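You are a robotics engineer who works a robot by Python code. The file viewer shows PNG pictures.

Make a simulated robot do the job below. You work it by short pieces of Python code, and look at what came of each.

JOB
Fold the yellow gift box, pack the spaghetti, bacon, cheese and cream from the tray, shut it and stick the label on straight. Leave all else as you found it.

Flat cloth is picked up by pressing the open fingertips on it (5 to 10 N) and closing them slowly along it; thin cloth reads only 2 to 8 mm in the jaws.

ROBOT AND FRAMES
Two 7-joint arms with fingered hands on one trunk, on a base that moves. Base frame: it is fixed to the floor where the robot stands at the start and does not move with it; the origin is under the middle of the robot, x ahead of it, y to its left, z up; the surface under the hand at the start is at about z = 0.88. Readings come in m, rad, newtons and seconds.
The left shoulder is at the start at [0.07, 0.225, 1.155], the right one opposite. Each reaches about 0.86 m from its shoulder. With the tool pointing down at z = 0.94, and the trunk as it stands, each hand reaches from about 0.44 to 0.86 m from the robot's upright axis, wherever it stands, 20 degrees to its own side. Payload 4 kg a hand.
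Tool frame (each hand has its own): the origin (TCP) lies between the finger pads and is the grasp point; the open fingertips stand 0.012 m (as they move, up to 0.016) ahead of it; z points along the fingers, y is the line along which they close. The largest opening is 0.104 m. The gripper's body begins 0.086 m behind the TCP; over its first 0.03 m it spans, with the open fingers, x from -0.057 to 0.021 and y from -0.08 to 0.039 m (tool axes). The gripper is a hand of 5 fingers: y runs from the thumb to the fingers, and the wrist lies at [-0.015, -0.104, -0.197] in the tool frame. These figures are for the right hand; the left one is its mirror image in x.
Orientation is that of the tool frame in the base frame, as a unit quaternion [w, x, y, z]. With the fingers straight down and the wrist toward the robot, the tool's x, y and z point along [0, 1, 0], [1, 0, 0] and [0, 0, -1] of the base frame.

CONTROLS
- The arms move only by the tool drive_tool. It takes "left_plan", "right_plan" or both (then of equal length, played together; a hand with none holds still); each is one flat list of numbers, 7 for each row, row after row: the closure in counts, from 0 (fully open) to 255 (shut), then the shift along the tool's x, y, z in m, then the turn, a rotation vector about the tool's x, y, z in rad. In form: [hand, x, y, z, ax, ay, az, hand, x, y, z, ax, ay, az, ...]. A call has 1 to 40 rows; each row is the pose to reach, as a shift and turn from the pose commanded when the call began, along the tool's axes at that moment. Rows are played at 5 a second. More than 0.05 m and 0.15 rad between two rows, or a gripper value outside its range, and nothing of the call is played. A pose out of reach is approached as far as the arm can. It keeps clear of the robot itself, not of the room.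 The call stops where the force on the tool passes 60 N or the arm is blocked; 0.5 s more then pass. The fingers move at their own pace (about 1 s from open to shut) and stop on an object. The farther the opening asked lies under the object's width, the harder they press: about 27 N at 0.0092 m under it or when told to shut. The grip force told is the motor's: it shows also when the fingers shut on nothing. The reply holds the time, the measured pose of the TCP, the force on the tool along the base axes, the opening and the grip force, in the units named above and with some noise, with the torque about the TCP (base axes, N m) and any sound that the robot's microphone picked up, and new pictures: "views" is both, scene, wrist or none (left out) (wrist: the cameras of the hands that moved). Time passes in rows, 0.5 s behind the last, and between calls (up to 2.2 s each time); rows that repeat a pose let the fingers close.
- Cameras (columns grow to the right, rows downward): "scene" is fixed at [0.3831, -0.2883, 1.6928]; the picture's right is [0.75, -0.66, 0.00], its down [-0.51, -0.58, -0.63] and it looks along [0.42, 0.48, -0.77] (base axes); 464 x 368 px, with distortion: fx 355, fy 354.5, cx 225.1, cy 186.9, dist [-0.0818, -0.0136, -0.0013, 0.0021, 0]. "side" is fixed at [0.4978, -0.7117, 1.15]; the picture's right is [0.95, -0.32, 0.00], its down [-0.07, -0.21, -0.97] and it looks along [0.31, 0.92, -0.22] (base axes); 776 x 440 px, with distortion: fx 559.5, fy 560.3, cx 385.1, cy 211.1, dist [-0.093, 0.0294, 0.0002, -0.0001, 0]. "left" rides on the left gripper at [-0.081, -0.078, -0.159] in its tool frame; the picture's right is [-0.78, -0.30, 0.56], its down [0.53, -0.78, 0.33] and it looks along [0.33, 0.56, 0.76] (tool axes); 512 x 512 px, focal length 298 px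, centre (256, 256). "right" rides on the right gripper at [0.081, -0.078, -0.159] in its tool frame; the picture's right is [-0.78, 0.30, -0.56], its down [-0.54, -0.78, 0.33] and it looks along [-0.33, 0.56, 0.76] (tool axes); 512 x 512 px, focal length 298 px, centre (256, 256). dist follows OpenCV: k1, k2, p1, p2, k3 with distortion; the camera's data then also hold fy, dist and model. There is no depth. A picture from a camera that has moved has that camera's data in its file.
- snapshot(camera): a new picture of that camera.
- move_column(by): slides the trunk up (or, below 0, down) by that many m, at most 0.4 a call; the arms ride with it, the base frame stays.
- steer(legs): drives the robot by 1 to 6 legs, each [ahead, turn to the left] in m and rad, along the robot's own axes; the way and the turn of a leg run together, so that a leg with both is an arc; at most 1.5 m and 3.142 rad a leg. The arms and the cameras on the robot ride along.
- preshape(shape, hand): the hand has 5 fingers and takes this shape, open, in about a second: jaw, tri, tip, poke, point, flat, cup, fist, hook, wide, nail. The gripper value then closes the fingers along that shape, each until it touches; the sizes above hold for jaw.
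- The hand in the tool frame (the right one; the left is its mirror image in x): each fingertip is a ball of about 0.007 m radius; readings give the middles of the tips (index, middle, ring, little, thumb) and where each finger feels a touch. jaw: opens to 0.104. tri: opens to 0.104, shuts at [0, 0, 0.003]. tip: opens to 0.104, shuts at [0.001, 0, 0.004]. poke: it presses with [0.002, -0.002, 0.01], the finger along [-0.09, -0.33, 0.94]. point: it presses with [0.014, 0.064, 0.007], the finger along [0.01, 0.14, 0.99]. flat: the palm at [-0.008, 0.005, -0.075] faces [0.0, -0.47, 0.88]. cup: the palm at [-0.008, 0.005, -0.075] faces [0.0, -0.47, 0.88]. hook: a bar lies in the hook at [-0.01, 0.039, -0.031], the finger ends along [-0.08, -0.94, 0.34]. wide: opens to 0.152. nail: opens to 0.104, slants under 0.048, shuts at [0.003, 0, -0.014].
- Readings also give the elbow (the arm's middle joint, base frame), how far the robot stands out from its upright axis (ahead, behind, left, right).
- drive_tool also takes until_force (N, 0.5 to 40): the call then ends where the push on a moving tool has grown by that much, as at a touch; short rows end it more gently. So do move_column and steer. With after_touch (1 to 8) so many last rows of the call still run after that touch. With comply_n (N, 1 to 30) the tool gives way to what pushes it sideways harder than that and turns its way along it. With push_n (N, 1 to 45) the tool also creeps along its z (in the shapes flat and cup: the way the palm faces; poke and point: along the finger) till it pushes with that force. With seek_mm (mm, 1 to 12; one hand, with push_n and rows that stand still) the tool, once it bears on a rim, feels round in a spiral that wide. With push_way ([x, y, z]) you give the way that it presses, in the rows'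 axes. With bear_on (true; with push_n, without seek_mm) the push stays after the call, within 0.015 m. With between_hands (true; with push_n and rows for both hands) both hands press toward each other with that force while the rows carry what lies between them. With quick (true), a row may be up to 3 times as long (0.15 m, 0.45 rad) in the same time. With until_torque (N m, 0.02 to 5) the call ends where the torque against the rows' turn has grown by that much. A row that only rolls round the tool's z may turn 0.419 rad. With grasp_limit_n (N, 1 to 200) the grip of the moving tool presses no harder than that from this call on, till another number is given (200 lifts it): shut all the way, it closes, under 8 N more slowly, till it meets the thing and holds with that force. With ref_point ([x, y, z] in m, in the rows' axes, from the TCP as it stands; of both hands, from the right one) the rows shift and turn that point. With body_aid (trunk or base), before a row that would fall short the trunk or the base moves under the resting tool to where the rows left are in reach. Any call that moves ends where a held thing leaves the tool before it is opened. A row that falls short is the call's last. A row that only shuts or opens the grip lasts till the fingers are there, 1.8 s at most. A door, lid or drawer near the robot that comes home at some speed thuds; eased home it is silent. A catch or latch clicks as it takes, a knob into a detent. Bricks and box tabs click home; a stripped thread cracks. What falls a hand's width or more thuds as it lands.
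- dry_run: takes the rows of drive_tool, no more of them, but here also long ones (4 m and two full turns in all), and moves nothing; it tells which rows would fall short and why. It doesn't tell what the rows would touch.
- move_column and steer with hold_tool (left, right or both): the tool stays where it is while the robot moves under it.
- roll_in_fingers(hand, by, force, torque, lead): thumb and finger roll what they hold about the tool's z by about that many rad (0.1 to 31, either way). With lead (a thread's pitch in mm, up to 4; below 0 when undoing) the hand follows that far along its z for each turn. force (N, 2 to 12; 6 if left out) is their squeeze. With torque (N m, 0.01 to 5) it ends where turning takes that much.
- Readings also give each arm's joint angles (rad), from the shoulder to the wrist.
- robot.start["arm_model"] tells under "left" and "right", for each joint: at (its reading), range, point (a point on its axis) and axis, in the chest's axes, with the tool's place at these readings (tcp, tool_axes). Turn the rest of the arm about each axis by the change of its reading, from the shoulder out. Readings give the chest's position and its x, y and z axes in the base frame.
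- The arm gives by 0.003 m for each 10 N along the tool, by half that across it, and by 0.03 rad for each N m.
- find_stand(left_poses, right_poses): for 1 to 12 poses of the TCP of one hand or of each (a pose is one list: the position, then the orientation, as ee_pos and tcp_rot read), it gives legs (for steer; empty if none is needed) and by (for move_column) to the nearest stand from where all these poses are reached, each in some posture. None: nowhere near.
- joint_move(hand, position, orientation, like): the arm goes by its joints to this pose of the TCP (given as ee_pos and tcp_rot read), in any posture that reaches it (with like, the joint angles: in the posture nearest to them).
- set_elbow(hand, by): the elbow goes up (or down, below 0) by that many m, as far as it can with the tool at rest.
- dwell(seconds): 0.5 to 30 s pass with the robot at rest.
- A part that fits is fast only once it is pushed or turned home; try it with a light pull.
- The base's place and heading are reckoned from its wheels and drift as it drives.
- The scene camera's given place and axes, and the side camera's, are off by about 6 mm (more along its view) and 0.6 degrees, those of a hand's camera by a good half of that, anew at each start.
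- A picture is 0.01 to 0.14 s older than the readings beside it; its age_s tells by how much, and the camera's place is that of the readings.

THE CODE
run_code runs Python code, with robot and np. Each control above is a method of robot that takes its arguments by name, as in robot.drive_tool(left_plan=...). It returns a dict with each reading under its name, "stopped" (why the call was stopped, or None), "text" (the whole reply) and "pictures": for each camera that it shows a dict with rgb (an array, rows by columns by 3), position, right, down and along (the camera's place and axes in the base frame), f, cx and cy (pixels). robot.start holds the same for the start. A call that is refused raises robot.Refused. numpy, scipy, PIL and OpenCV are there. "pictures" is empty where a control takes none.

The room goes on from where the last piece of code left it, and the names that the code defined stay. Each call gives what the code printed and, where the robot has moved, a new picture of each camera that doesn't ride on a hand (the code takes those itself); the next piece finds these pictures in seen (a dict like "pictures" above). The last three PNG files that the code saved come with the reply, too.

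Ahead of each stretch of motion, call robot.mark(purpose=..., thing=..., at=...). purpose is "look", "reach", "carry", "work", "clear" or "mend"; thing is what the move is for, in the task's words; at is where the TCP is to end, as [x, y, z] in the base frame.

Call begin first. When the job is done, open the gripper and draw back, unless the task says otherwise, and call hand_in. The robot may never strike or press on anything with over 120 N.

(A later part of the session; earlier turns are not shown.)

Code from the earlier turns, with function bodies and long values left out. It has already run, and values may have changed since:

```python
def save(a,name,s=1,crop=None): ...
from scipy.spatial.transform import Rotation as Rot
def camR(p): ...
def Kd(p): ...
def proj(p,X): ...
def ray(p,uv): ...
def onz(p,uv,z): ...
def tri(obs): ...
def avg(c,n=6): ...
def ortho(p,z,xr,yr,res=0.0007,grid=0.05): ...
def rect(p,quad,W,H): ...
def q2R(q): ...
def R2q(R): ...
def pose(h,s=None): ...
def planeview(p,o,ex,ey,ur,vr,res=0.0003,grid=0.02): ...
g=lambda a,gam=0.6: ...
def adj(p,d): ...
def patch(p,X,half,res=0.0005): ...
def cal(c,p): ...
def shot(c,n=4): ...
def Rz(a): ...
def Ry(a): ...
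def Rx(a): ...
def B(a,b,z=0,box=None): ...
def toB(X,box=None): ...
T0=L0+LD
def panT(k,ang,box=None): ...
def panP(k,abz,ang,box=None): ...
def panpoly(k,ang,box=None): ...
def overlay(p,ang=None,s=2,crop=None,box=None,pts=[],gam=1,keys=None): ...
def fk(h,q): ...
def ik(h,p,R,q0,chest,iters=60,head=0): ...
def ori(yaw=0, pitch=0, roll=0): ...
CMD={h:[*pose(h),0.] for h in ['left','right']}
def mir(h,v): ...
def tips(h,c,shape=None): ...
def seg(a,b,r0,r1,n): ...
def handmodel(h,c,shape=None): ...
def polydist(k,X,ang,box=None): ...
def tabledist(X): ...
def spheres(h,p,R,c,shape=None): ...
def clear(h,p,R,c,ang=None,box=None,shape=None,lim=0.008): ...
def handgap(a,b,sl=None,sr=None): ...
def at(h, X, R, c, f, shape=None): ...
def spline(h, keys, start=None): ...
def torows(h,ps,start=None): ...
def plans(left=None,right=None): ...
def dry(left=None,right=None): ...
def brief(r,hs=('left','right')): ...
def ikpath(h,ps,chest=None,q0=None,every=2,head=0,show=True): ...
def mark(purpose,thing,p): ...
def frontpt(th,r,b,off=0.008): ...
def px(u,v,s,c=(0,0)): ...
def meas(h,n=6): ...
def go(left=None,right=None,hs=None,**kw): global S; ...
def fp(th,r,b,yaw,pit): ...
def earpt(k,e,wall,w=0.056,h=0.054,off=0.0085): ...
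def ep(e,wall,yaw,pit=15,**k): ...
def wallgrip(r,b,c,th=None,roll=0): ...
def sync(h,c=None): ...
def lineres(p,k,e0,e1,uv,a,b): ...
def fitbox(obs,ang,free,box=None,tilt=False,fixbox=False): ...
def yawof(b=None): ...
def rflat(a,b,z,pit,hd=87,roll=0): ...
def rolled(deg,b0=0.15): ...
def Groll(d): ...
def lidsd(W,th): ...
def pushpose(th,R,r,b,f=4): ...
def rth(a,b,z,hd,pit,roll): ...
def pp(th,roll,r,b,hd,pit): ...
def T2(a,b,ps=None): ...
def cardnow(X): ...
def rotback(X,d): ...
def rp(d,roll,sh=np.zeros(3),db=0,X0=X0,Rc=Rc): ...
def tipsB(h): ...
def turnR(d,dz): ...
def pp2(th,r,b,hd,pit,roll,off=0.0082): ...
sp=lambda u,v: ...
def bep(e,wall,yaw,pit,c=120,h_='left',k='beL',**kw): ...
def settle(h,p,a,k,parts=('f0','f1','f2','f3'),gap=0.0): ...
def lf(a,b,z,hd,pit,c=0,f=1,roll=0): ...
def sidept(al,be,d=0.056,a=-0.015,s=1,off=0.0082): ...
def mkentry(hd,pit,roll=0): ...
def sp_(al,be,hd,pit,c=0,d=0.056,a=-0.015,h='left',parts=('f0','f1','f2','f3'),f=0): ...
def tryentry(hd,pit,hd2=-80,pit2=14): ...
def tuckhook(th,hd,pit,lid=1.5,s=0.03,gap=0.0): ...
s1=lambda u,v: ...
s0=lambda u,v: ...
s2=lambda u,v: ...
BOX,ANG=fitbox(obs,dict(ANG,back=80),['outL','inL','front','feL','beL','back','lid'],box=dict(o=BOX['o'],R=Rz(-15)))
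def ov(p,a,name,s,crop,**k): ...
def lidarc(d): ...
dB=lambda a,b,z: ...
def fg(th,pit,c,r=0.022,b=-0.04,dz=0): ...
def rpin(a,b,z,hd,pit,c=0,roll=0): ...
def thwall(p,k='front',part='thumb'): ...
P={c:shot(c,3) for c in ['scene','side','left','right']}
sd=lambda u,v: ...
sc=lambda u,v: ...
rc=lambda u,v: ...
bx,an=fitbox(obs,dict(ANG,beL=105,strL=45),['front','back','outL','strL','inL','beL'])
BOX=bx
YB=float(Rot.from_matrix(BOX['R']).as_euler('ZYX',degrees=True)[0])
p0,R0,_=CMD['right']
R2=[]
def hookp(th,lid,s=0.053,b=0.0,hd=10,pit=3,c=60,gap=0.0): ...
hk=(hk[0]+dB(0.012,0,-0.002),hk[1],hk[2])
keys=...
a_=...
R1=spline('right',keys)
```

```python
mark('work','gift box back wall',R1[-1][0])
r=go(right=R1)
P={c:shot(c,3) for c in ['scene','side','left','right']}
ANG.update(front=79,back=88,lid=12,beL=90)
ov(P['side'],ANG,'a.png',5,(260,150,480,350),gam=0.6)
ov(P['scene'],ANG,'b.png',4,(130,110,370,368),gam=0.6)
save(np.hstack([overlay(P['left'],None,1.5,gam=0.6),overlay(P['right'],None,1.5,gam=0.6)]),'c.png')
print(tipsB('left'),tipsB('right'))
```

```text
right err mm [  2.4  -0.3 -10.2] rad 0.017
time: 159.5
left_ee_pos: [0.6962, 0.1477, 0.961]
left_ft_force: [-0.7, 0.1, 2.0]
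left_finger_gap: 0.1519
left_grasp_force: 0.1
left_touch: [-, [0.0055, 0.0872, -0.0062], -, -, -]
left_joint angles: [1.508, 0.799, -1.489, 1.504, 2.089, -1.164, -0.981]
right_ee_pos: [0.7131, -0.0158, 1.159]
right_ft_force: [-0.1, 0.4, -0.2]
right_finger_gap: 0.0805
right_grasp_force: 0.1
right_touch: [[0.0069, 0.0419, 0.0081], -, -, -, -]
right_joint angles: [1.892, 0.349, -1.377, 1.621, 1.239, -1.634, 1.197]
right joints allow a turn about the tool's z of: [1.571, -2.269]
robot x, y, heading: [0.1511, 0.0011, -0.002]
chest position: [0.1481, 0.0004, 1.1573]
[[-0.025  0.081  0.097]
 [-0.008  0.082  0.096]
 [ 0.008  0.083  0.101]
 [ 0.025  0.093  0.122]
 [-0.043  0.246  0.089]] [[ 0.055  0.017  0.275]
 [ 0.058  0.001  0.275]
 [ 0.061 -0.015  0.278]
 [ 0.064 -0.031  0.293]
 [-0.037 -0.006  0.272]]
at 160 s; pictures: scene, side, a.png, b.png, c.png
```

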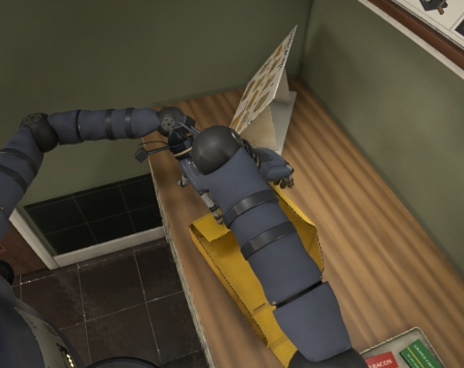

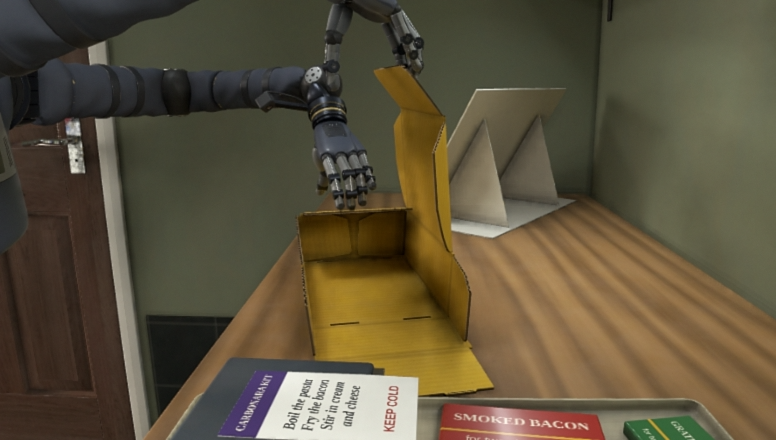

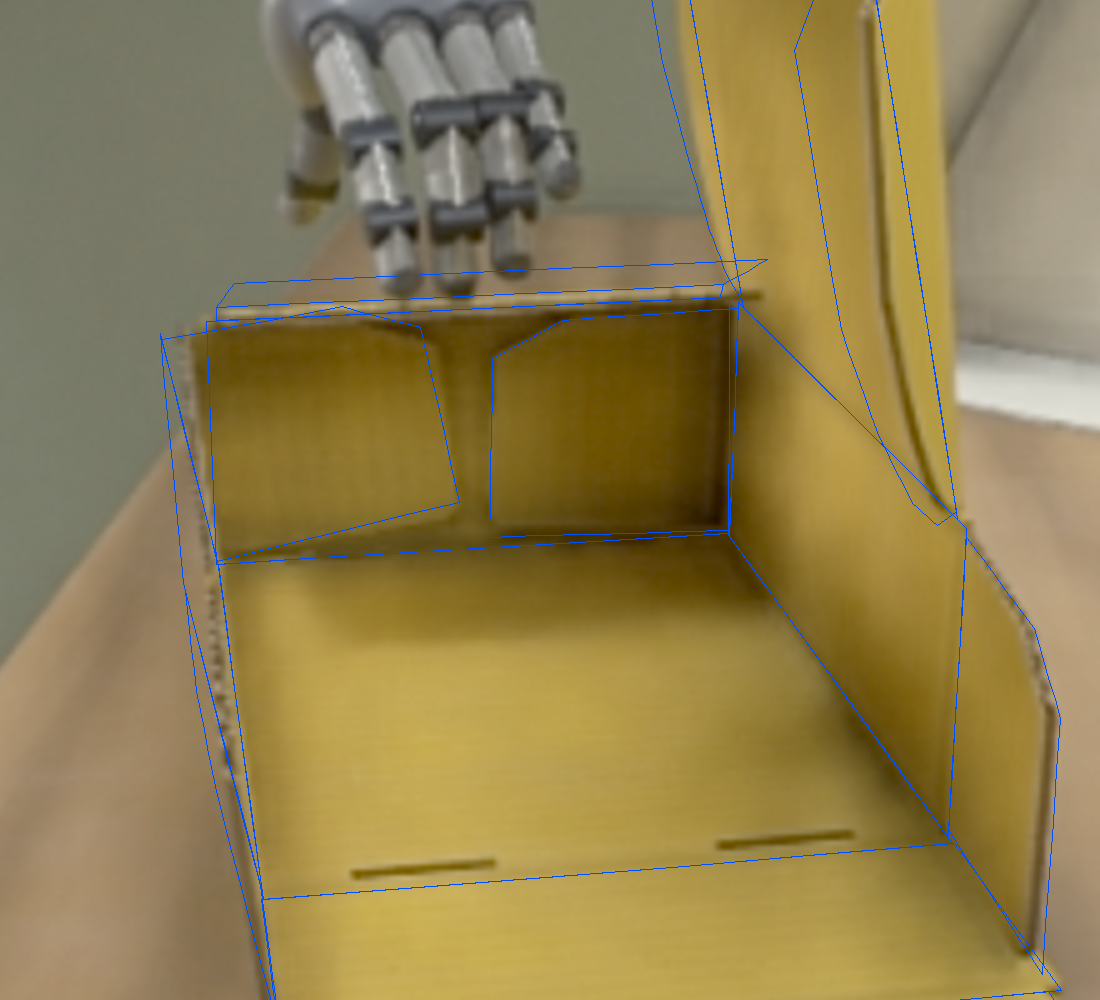

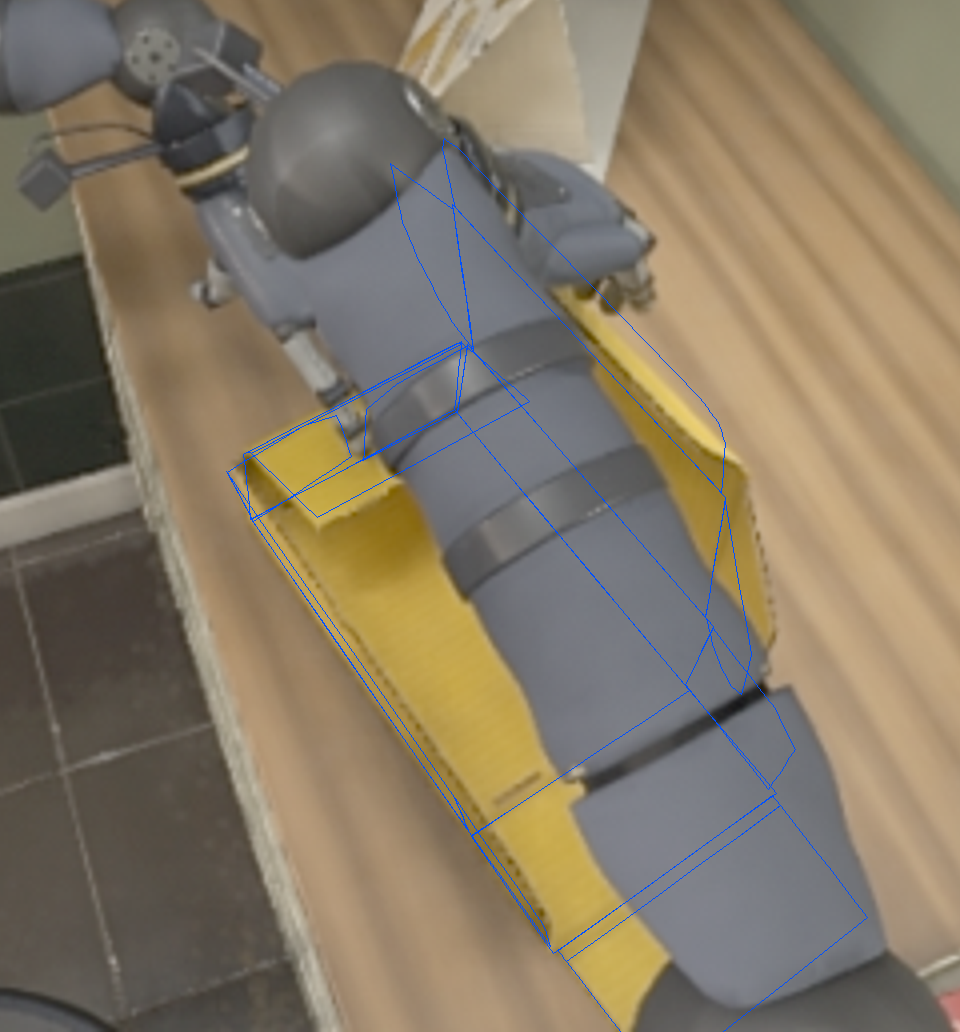

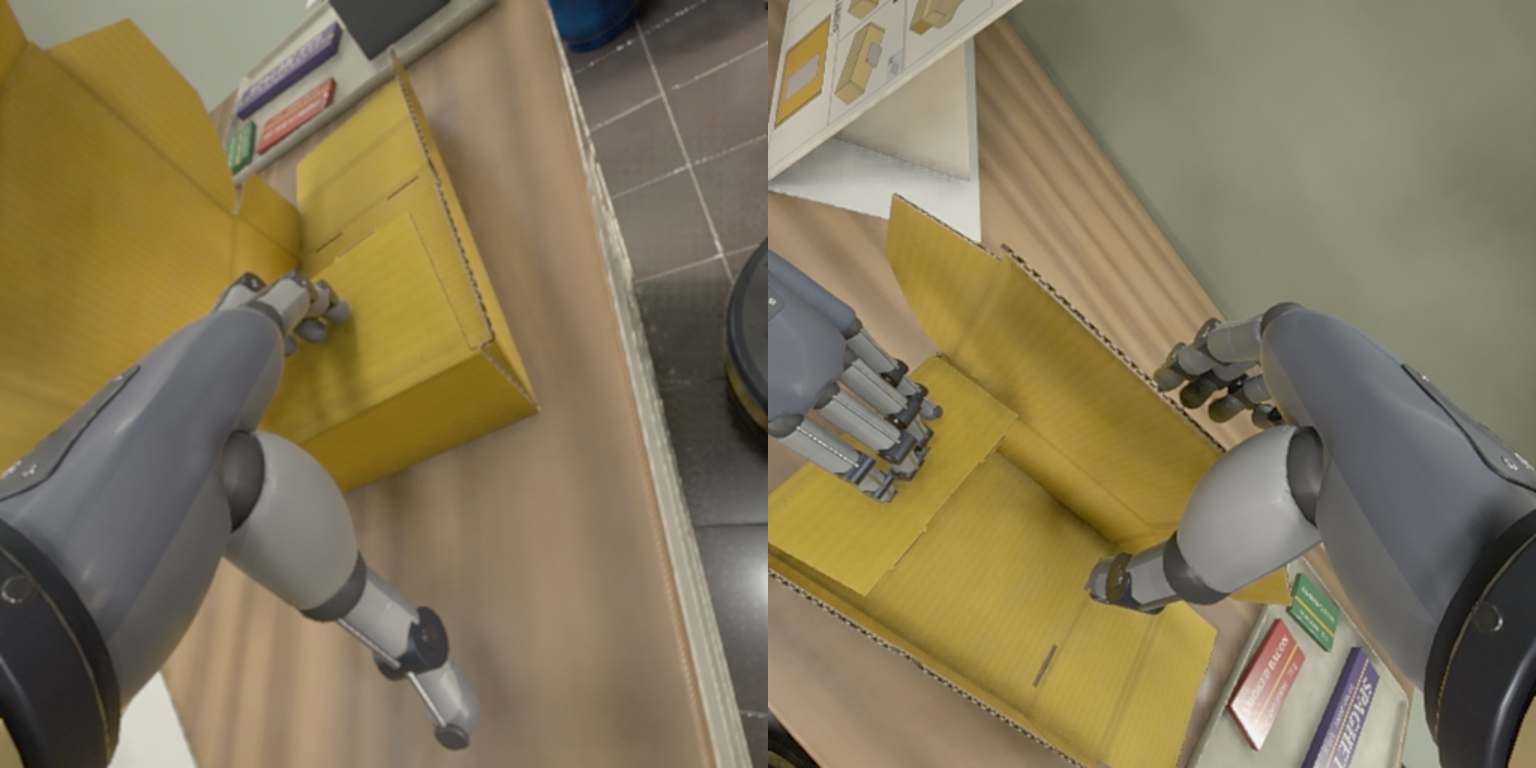

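```python
sync('right',60); TRAY2=P['right']; TRAY3=P['left']
ANG.update(front=85,back=89,lid=4,tuck=35,beL=90,feL=90,outL=90,strL=45,inL=38)
print(toB(pose('left')[0]-CMD['left'][0]+BOX['o']))
def partgap(h,p,a,ks,parts):
    W,r,nm=spheres(h,*p); u=np.isin(nm,parts); return min((polydist(k,W[u],a)-r[u]).min() for k in ks)
def rollpose(h,be,d,hd,pit,c=None,al=90,a=-0.022,gap=0.0):
    n='L' if h=='left' else 'R'
    if c is not None: return sp_(al,be,hd,pit,c,d,a,h)
    for c in range(60,256,3):
        p,a_=sp_(al,be,hd,pit,c,d,a,h)
        if partgap(h,p,a_,['out'+n,'str'+n],['thumb'])<=gap: break
    return p,a_
Lp=[]
for be,d,hd,pit,c in ((86,.041,-83,2,25),(90,.042,-84,1,60),(95,.043,-85,-1,95),(101,.044,-86,-3,128),(109,.045,-87,-5,155),(118,.046,-88,-7,None),(128,.047,-89,-9,None),(139,.048,-90,-11,None),(150,.049,-90,-13,None),(160,.05,-90,-14,None),(169,.05,-90,-14,None),(176,.05,-90,-14,None),(180,.05,-90,-14,None)):
    p,a_=rollpose('left',be,d,hd,pit,c); Lp.append(p)
    T=toB(p[0]+tips('left',p[2])@p[1].T)
    print(be,p[2],np.round(toB(p[0]),3),np.round(T[1],3),np.round(T[4],3),clear('left',*p,a_,lim=0.003),handgap(p,CMD['right'])[0])
q=ikpath('left',Lp,every=4); print(torows('left',Lp)[1])
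```

```text
[-0.0008263   0.00072317  0.00076713]
86 25 [-0.025  0.154  0.08 ] [-0.006  0.082  0.094] [-0.034  0.229  0.09 ] ['inL-f1 -0'] 0.144
90 60 [-0.023  0.142  0.081] [-0.006  0.079  0.091] [-0.029  0.207  0.09 ] ['inL-f1 -0'] 0.137
95 95 [-0.021  0.13   0.082] [-0.006  0.077  0.087] [-0.025  0.185  0.09 ] ['inL-f1 -0'] 0.132
101 128 [-0.019  0.119  0.08 ] [-0.005  0.076  0.082] [-0.022  0.164  0.088] ['inL-f1 -0'] 0.124
109 155 [-0.018  0.11   0.076] [-0.005  0.074  0.075] [-0.02   0.147  0.083] ['inL-f1 -0'] 0.121
118 180 [-0.017  0.103  0.07 ] [-0.005  0.075  0.067] [-0.018  0.133  0.076] ['outL-thumb -0', 'strL-thumb 0', 'inL-f1 -0'] 0.112
128 183 [-0.016  0.104  0.062] [-0.005  0.076  0.058] [-0.017  0.133  0.068] ['outL-thumb -0', 'strL-thumb 2', 'inL-f1 -0'] 0.109
139 192 [-0.016  0.105  0.054] [-0.005  0.081  0.049] [-0.016  0.131  0.06 ] ['feL-thumb 2', 'outL-thumb -1', 'strL-thumb 2', 'inL-f1 -0'] 0.107
150 201 [-0.016  0.108  0.047] [-0.005  0.086  0.041] [-0.016  0.132  0.053] ['feL-thumb 2', 'outL-thumb -1', 'strL-thumb 3', 'inL-f1 -0'] 0.105
160 213 [-0.016  0.111  0.041] [-0.005  0.093  0.035] [-0.016  0.131  0.045] ['feL-thumb 2', 'outL-thumb -2', 'inL-f1 -0'] 0.106
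169 225 [-0.016  0.115  0.037] [-0.005  0.1    0.031] [-0.016  0.131  0.04 ] ['feL-thumb 2', 'outL-thumb -1', 'inL-f1 0'] 0.11
176 234 [-0.016  0.118  0.035] [-0.005  0.106  0.029] [-0.016  0.132  0.036] ['outL-thumb -1', 'inL-f1 0'] 0.113
180 240 [-0.016  0.12   0.034] [-0.005  0.109  0.028] [-0.016  0.132  0.035] ['outL-thumb -1', 'inL-f1 0'] 0.115
0 [ 1.47  0.75 -1.42  1.48  2.03 -1.22 -0.96] e0 a0 elb [0.47 0.44 1.13]
4 [ 1.5   0.6  -1.44  1.44  1.92 -1.28 -0.87] e0 a0 elb [0.5  0.39 1.14]
8 [ 1.49  0.52 -1.48  1.41  1.81 -1.33 -0.87] e0 a0 elb [0.51 0.37 1.13]
12 [ 1.46  0.54 -1.47  1.4   1.77 -1.34 -0.89] e0 a0 elb [0.51 0.38 1.13]
[0.01206293 0.03902635]
at 160 s; pictures: none, as the robot has not moved
```

```python
mark('work','gift box left side wall',Lp[-1][0])
LROLL=Lp
r=go(Lp[:9])
P={c:shot(c,3) for c in ['scene','side','left','right']}
ANG.update(strL=75,inL=75)
ov(P['side'],ANG,'a.png',5,(260,150,480,350),gam=0.6)
save(np.hstack([overlay(P['left'],None,1.5,gam=0.6),overlay(P['right'],ANG,1.5,gam=0.6)]),'c.png')
print(tipsB('left'))
```

```text
left err mm [-0.2  1.   1.4] rad 0.005
time: 161.8
left_ee_pos: [0.7027, 0.0936, 0.9301]
left_ft_force: [0.7, 0.2, 2.6]
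left_finger_gap: 0.0413
left_grasp_force: 6.5
left_touch: [[-0.0063, 0.0214, 0.0076], [0.0143, 0.0251, 0.0106], -, -, [-0.0005, -0.0244, 0.0008]]
left_joint angles: [1.58, 0.527, -1.621, 1.41, 1.904, -1.251, -0.885]
right_ee_pos: [0.7133, -0.0158, 1.1588]
right_ft_force: [1.2, -0.8, -0.1]
right_finger_gap: 0.0805
right_grasp_force: 0.0
right_joint angles: [1.892, 0.351, -1.377, 1.621, 1.241, -1.634, 1.196]
left joints allow a turn about the tool's z of: [1.571, -2.967]
robot x, y, heading: [0.1511, 0.0011, -0.002]
chest position: [0.1482, 0.0005, 1.1576]
[[-0.022  0.087  0.038]
 [-0.005  0.084  0.038]
 [ 0.011  0.087  0.043]
 [ 0.026  0.084  0.055]
 [-0.016  0.14   0.052]]
at 162 s; pictures: scene, side, a.png, c.png
```

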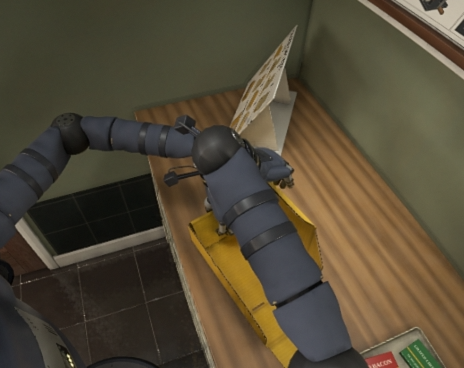

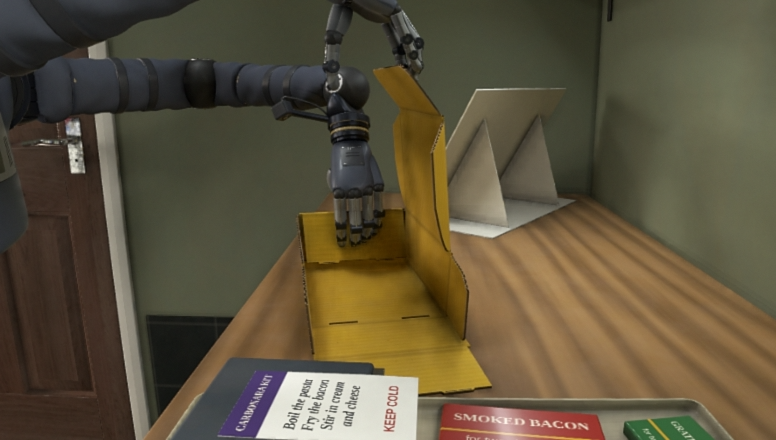

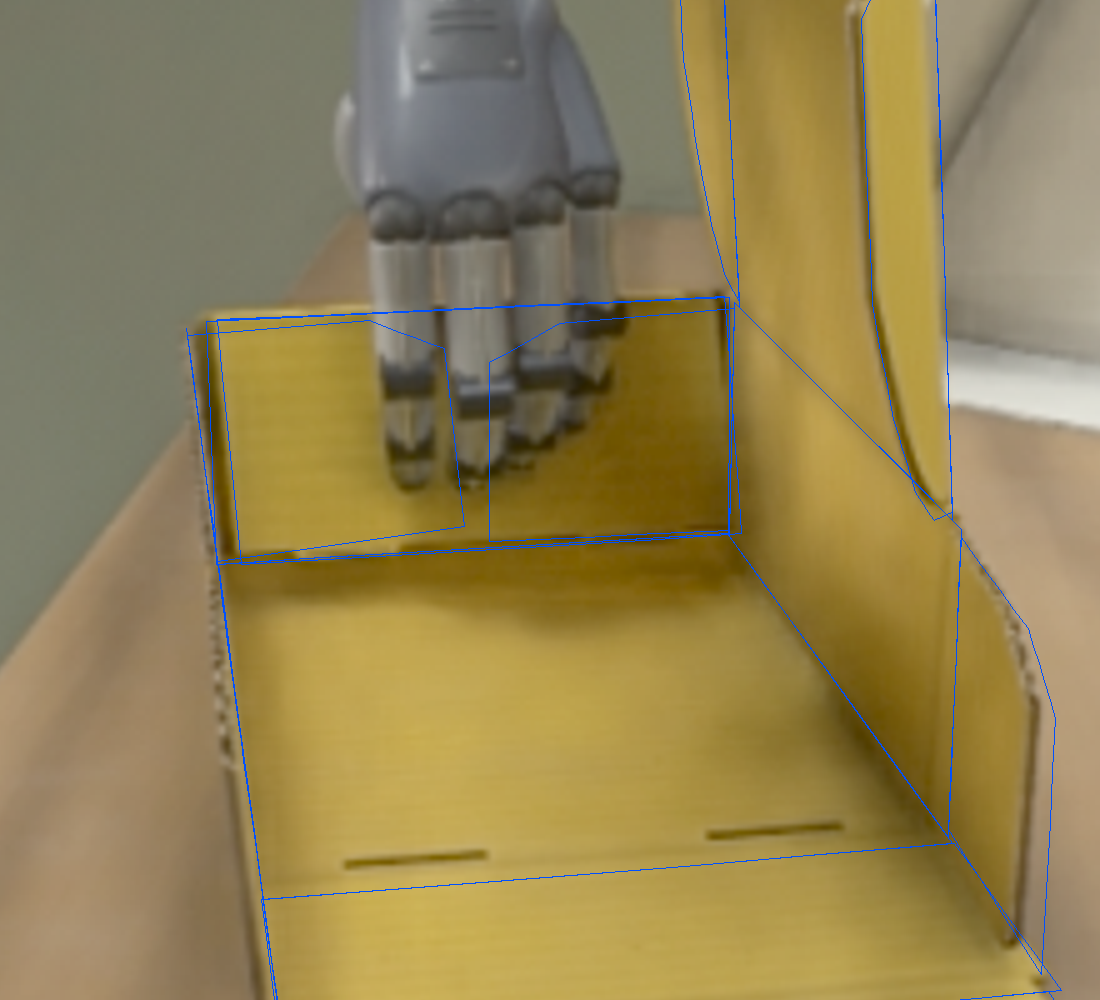

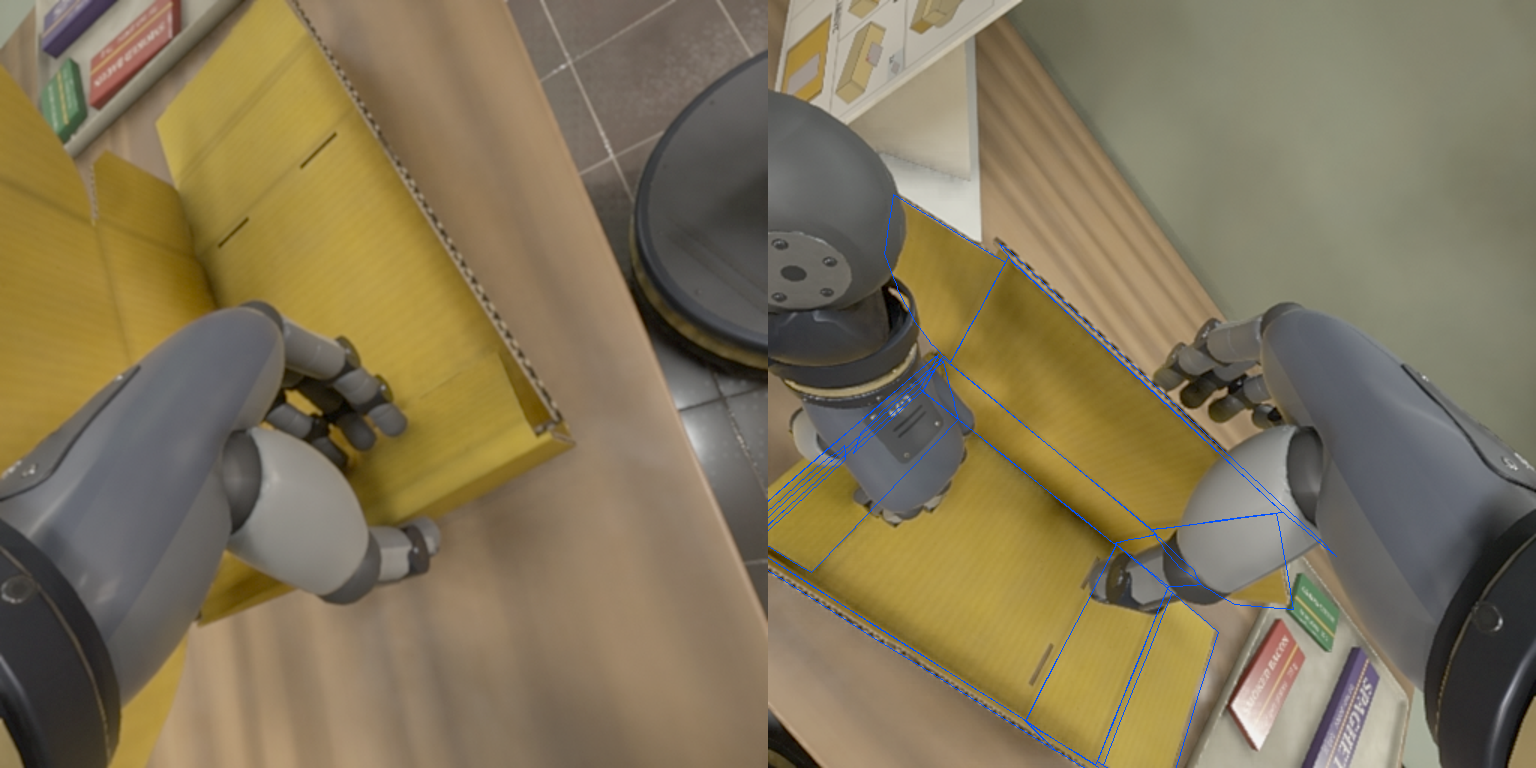

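```python
sh=dB(0,0.004,0)
Lp=[(p[0]+sh*min(1,(i+1)/2),p[1],c) for i,(p,c) in enumerate(zip(LROLL[9:],(216,230,243,255)))]
pe=Lp[-1]
Lp+=[(pe[0]+[0,0,-0.002],pe[1],255),(pe[0]+[0,0,-0.004],pe[1],255),(pe[0]+[0,0,-0.005],pe[1],255)]
mark('work','gift box left side wall',Lp[-1][0])
r=go(Lp); print(r['text'])
P={c:shot(c,3) for c in ['scene','side','left','right']}
ANG.update(strL=90,inL=90)
save(g(P['side']['rgb'],0.6),'a.png',6,(280,170,460,330))
save(np.hstack([overlay(P['left'],None,1.5,gam=0.6),overlay(P['right'],None,1.5,gam=0.6)]),'c.png')
print(tipsB('left'))
```

```text
left err mm [-1.4 -5.4 14.4] rad 0.023
time: 164.2
left_ee_pos: [0.7036, 0.1023, 0.925]
left_ft_force: [-1.2, -3.7, 23.6]
left_finger_gap: 0.0179
left_grasp_force: 26.2
left_touch: [[-0.0054, 0.008, 0.0054], [0.0108, 0.0098, 0.0104], [0.0293, 0.0073, 0.005], -, [-0.0003, -0.0151, 0.0004]]
left_joint angles: [1.576, 0.546, -1.637, 1.408, 1.908, -1.232, -0.92]
right_ee_pos: [0.7095, -0.0196, 1.1594]
right_ft_force: [0.4, 0.2, -0.4]
right_finger_gap: 0.0798
right_grasp_force: 0.1
right_touch: [[0.0073, 0.042, 0.0078], -, -, -, -]
right_joint angles: [1.89, 0.351, -1.377, 1.625, 1.239, -1.632, 1.197]
left joints allow a turn about the tool's z of: [2.094, -3.665]
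robot x, y, heading: [0.1511, 0.0011, -0.002]
chest position: [0.1462, -0.0014, 1.1588]
time: 164.2
left_ee_pos: [0.7036, 0.1023, 0.925]
left_tcp_rot: [-0.112, 0.991, -0.07, 0.015]
left_ft_force: [-1.2, -3.7, 23.6]
left_torque: [-0.32, 0.02, -0.14]
left_finger_gap: 0.0179
left_grasp_force: 26.2
left_shape: wide
left_fingertips: [[-0.0043, 0.0108, 0.003], [0.0097, 0.0137, 0.0027], [0.0278, 0.0112, 0.0006], [0.0422, 0.0123, -0.0124], [-0.0002, -0.0199, 0.002]]
left_touch: [[-0.0054, 0.008, 0.0054], [0.0108, 0.0098, 0.0104], [0.0293, 0.0073, 0.005], -, [-0.0003, -0.0151, 0.0004]]
left_joint angles: [1.576, 0.546, -1.637, 1.408, 1.908, -1.232, -0.92]
left_elbow: [0.5098, 0.3797, 1.1596]
right_ee_pos: [0.7095, -0.0196, 1.1594]
right_tcp_rot: [0.016, 0.696, 0.718, 0.012]
right_ft_force: [0.4, 0.2, -0.4]
right_torque: [-0.01, -0.01, 0.03]
right_finger_gap: 0.0798
right_grasp_force: 0.1
right_shape: jaw
right_fingertips: [[0.0063, 0.0471, 0.0038], [-0.0105, 0.0472, 0.0039], [-0.0263, 0.0471, 0.001], [-0.0424, 0.048, -0.0138], [0.0, -0.0481, 0.0035]]
right_touch: [[0.0073, 0.042, 0.0078], -, -, -, -]
right_joint angles: [1.89, 0.351, -1.377, 1.625, 1.239, -1.632, 1.197]
right_elbow: [0.5175, -0.3217, 1.2605]
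left joints allow a turn about the tool's z of: [2.094, -3.665]
trunk travel left (down, up): [-0.652, 0.288]
robot x, y, heading: [0.1511, 0.0011, -0.002]
stands out: [0.634, 0.27, 0.449, 0.389]
chest position: [0.1462, -0.0014, 1.1588]
chest axes: [[1.0, 0.0003, 0.0026], [-0.0003, 1.0, 0.001], [-0.0026, -0.001, 1.0]]
[[-0.021  0.108  0.038]
 [-0.007  0.105  0.037]
 [ 0.011  0.107  0.04 ]
 [ 0.025  0.103  0.053]
 [-0.017  0.138  0.046]]
at 164 s; pictures: scene, side, a.png, c.png
```

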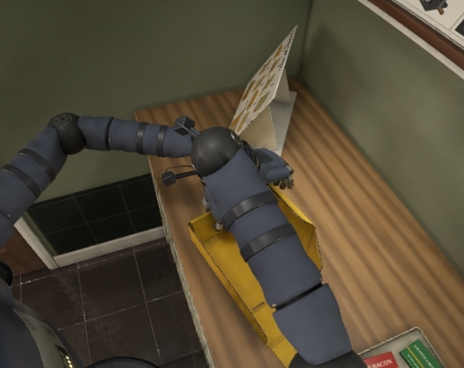

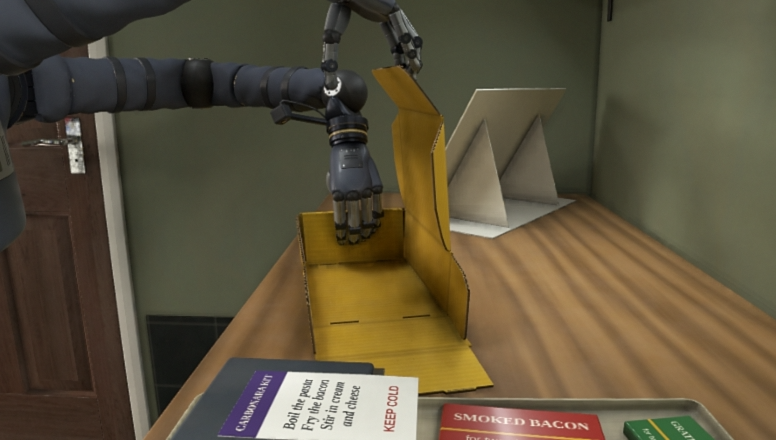

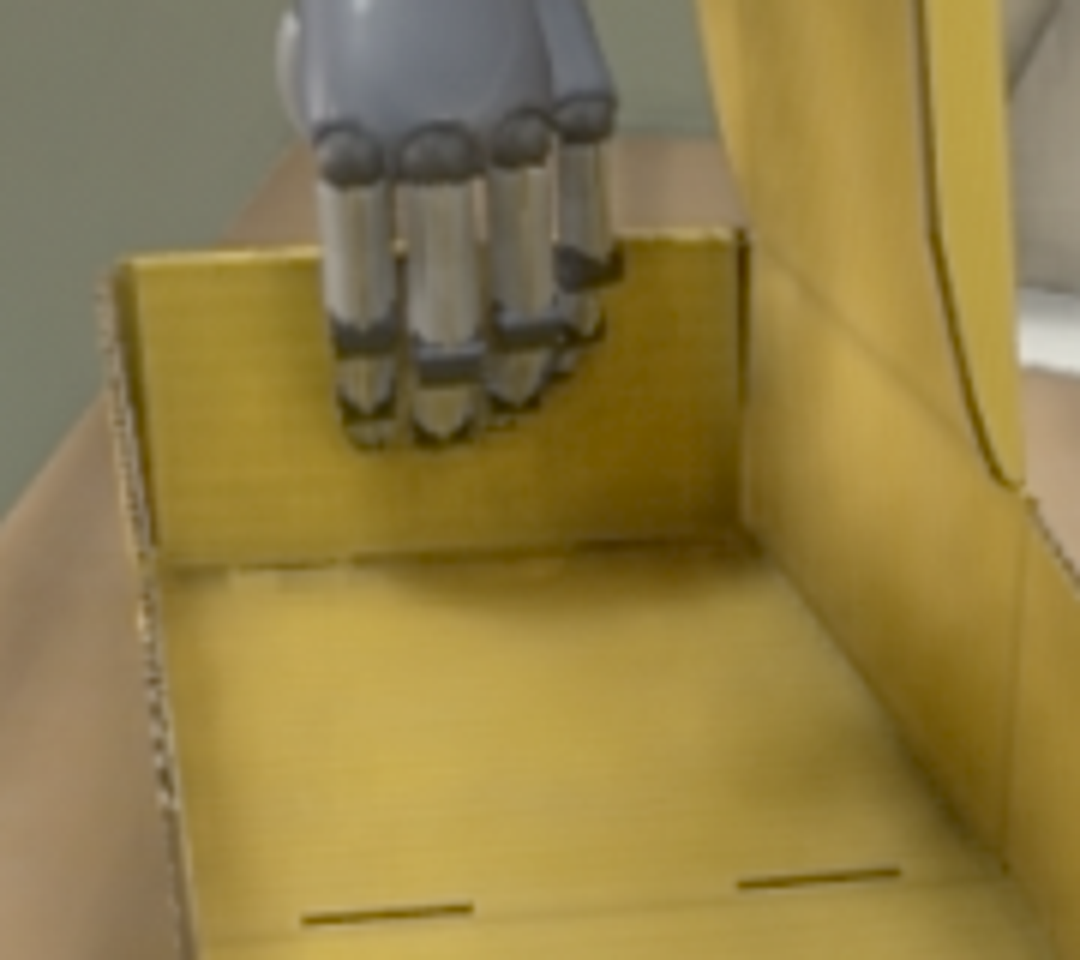

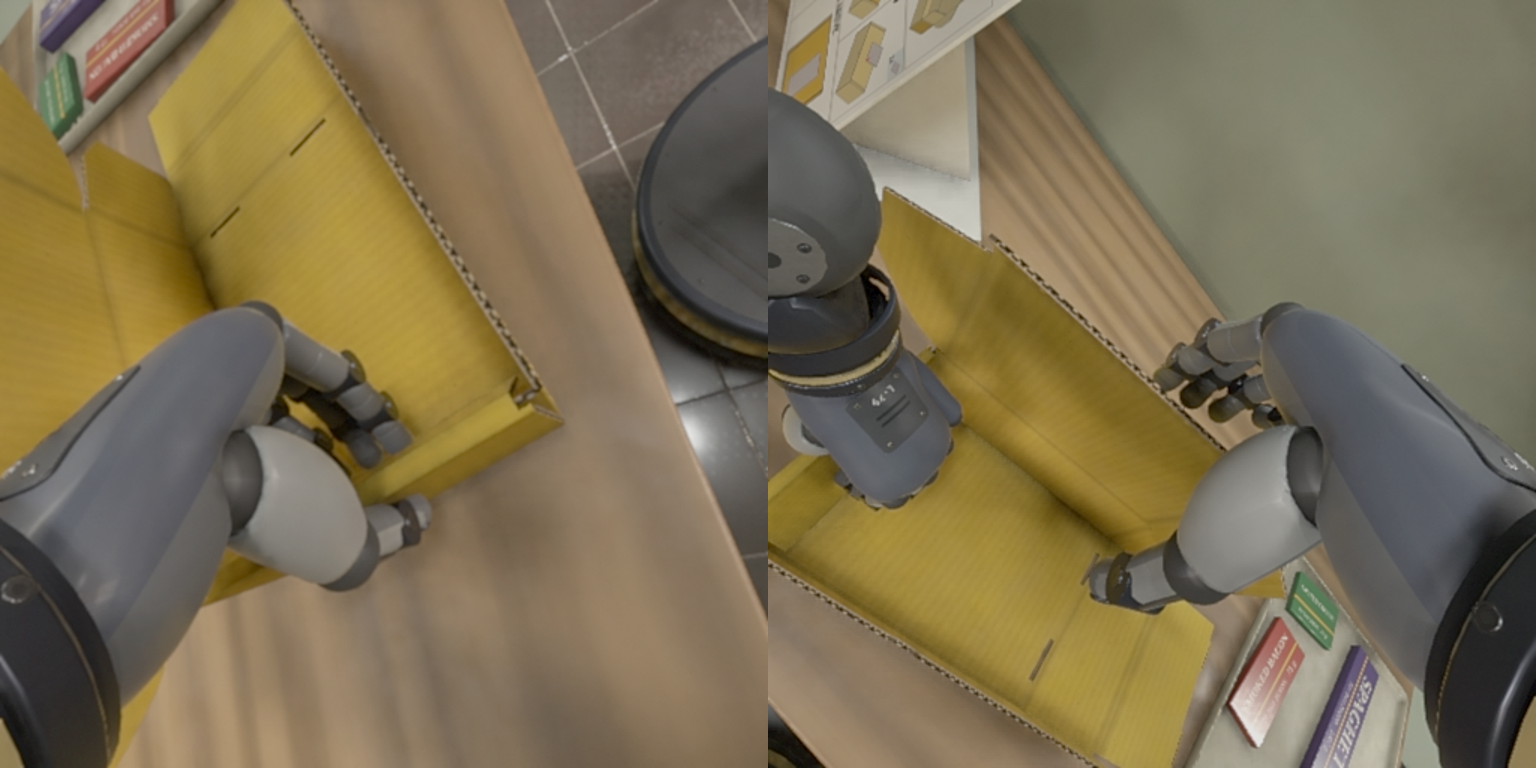

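```python
p0,R0,_=CMD['left']
Lp=[(p0+[0,0,z],R0,255) for z in (0.006,0.011,0.014,0.014)]
r=go(Lp,hs=('left',)); print([l for l in r['text'].split('\n') if 'sound' in l or 'click' in l or 'heard' in l])
P={c:shot(c,3) for c in ['side','left']}
save(g(P['side']['rgb'],0.6),'a.png',6,(280,170,460,330))
save(g(P['left']['rgb'],0.6),'c.png',4,(150,180,400,400))
print(tipsB('left'))
```

```text
left err mm [-0.8 -0.3  3.3] rad 0.007
time: 166.1
left_ee_pos: [0.7042, 0.1074, 0.9279]
left_ft_force: [-0.1, 1.1, 0.1]
left_finger_gap: 0.01
left_grasp_force: 27.1
left_touch: [[-0.0033, 0.0027, 0.0032], [0.0111, 0.0035, 0.0025], [0.0274, 0.0028, 0.0014], -, [-0.0006, -0.0075, 0.0004]]
left_joint angles: [1.581, 0.55, -1.635, 1.412, 1.906, -1.255, -0.909]
left joints allow a turn about the tool's z of: [2.094, -3.142]
robot x, y, heading: [0.1511, 0.0011, -0.002]
chest position: [0.1487, 0.0, 1.1599]
[]
[[-0.019  0.117  0.043]
 [-0.006  0.116  0.042]
 [ 0.01   0.117  0.045]
 [ 0.026  0.114  0.056]
 [-0.017  0.135  0.048]]
at 166 s; pictures: scene, side, a.png, c.png
```

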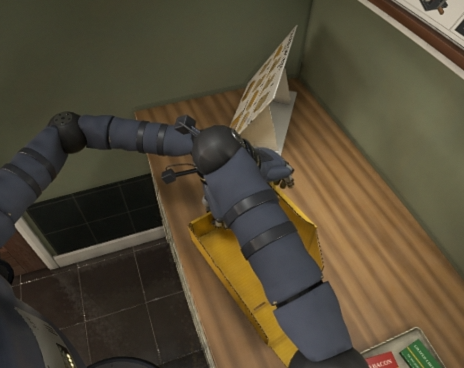

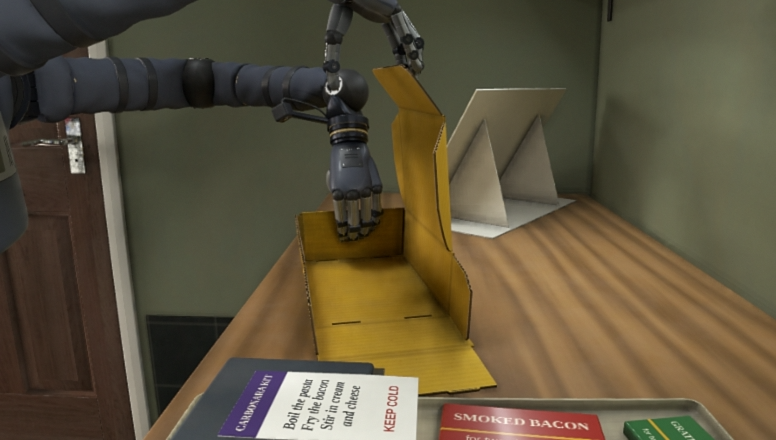

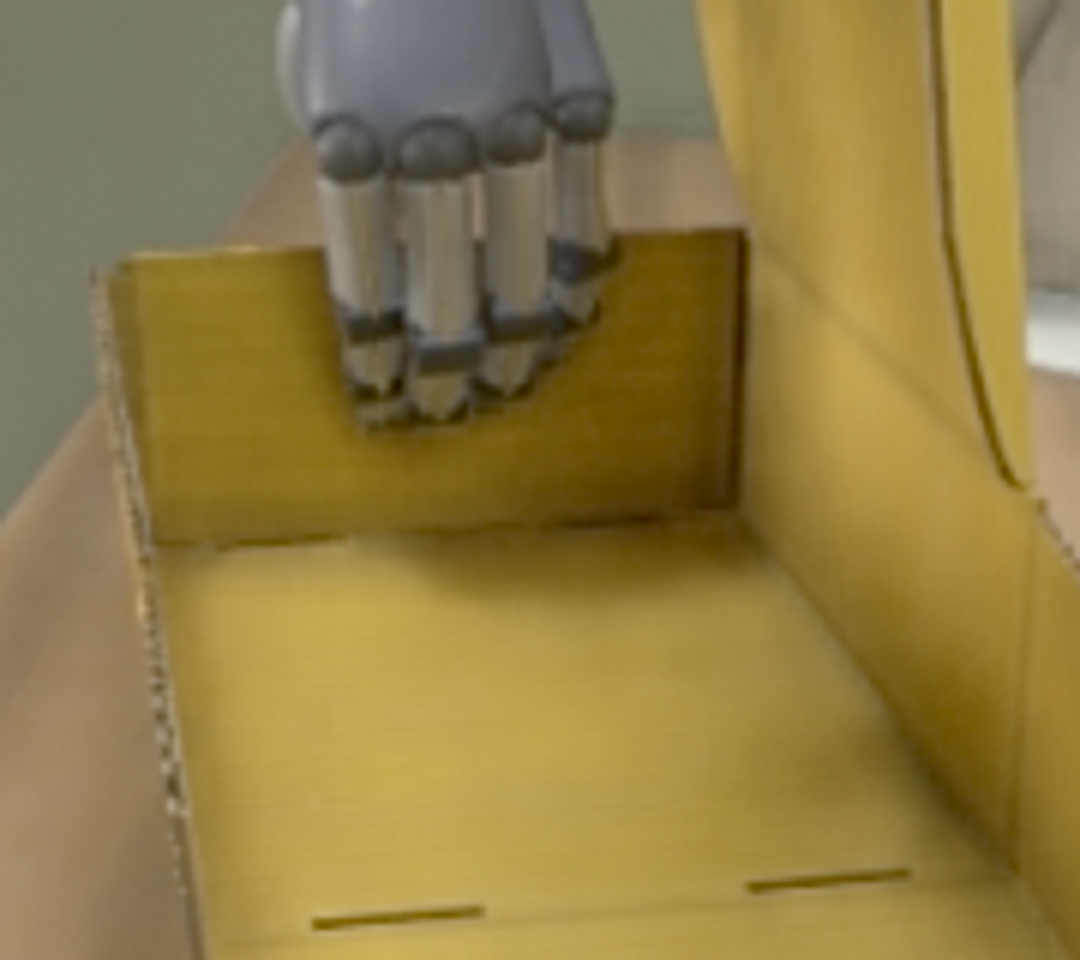

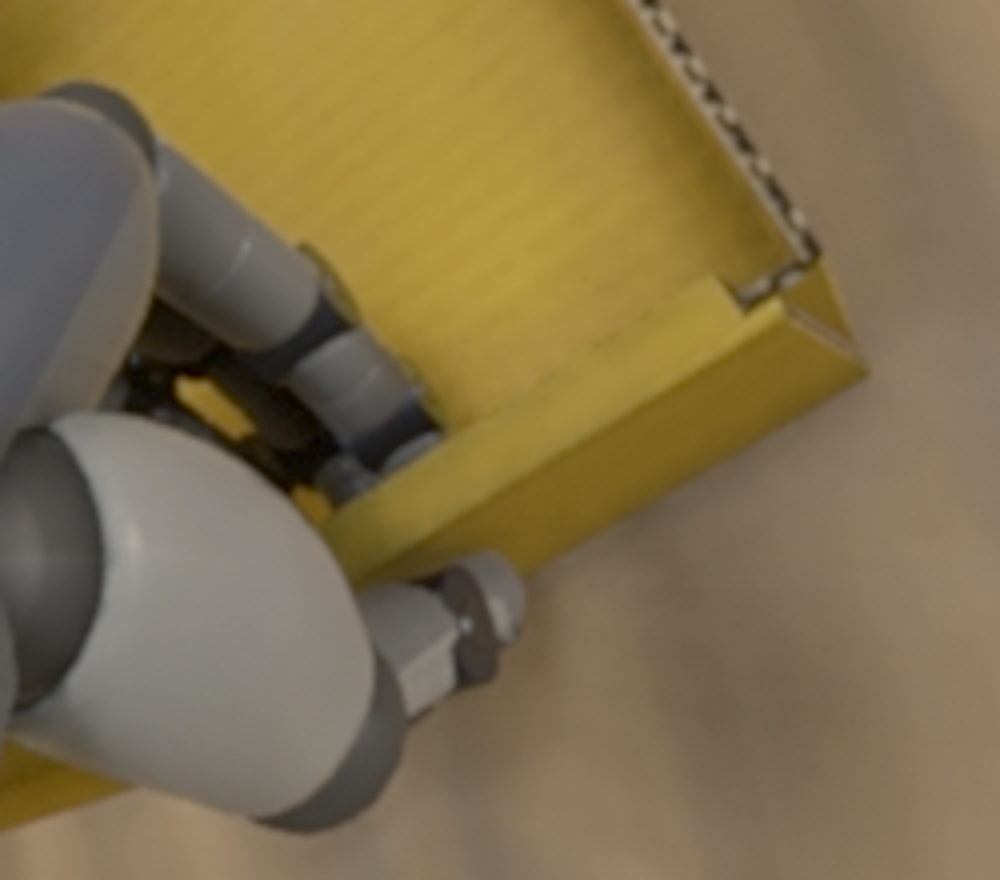

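```python
p0,R0,_=CMD['left']
Lp=[(p0+[0,0,-z]+dB(0,-y,0),R0,255) for z,y in ((0.003,0),(0.006,0.001),(0.009,0.002),(0.012,0.002))]
r=go(Lp,hs=('left',)); print(r.keys())
P={c:shot(c,3) for c in ['side','left']}
save(g(P['side']['rgb'],0.6),'a.png',6,(280,170,460,330))
save(g(P['left']['rgb'],0.6),'c.png',4,(150,180,400,400))
print(tipsB('left'))
```

```text
left err mm [ 1.1 -0.5 11.9] rad 0.017
time: 167.4
left_ee_pos: [0.7059, 0.1052, 0.9245]
left_ft_force: [1.4, 1.7, 15.6]
left_finger_gap: 0.009
left_grasp_force: 27.1
left_touch: [[-0.0082, 0.0005, 0.0022], [0.0097, 0.0005, 0.0027], [0.0268, -0.0001, 0.0011], -, [-0.0012, -0.009, -0.0004]]
left_joint angles: [1.573, 0.546, -1.634, 1.41, 1.894, -1.241, -0.908]
left joints allow a turn about the tool's z of: [2.094, -3.665]
robot x, y, heading: [0.1511, 0.0011, -0.002]
chest position: [0.1474, 0.0011, 1.1583]
dict_keys(['stopped', 'text', 'time', 'left_ee_pos', 'left_tcp_rot', 'left_ft_force', 'left_torque', 'left_finger_gap', 'left_grasp_force', 'left_shape', 'left_fingertips', 'left_touch', 'left_joint angles', 'left_elbow', 'right_ee_pos', 'right_tcp_rot', 'right_ft_force', 'right_torque', 'right_finger_gap', 'right_grasp_force', 'right_shape', 'right_fingertips', 'right_touch', 'right_joint angles', 'right_elbow', "left joints allow a turn about the tool's z of", 'trunk travel left (down, up)', 'robot x, y, heading', 'stands out', 'chest position', 'chest axes', 'pictures'])
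[[-0.022  0.116  0.04 ]
 [-0.005  0.116  0.039]
 [ 0.012  0.116  0.042]
 [ 0.028  0.112  0.053]
 [-0.016  0.136  0.044]]
at 167 s; pictures: scene, side, a.png, c.png
```

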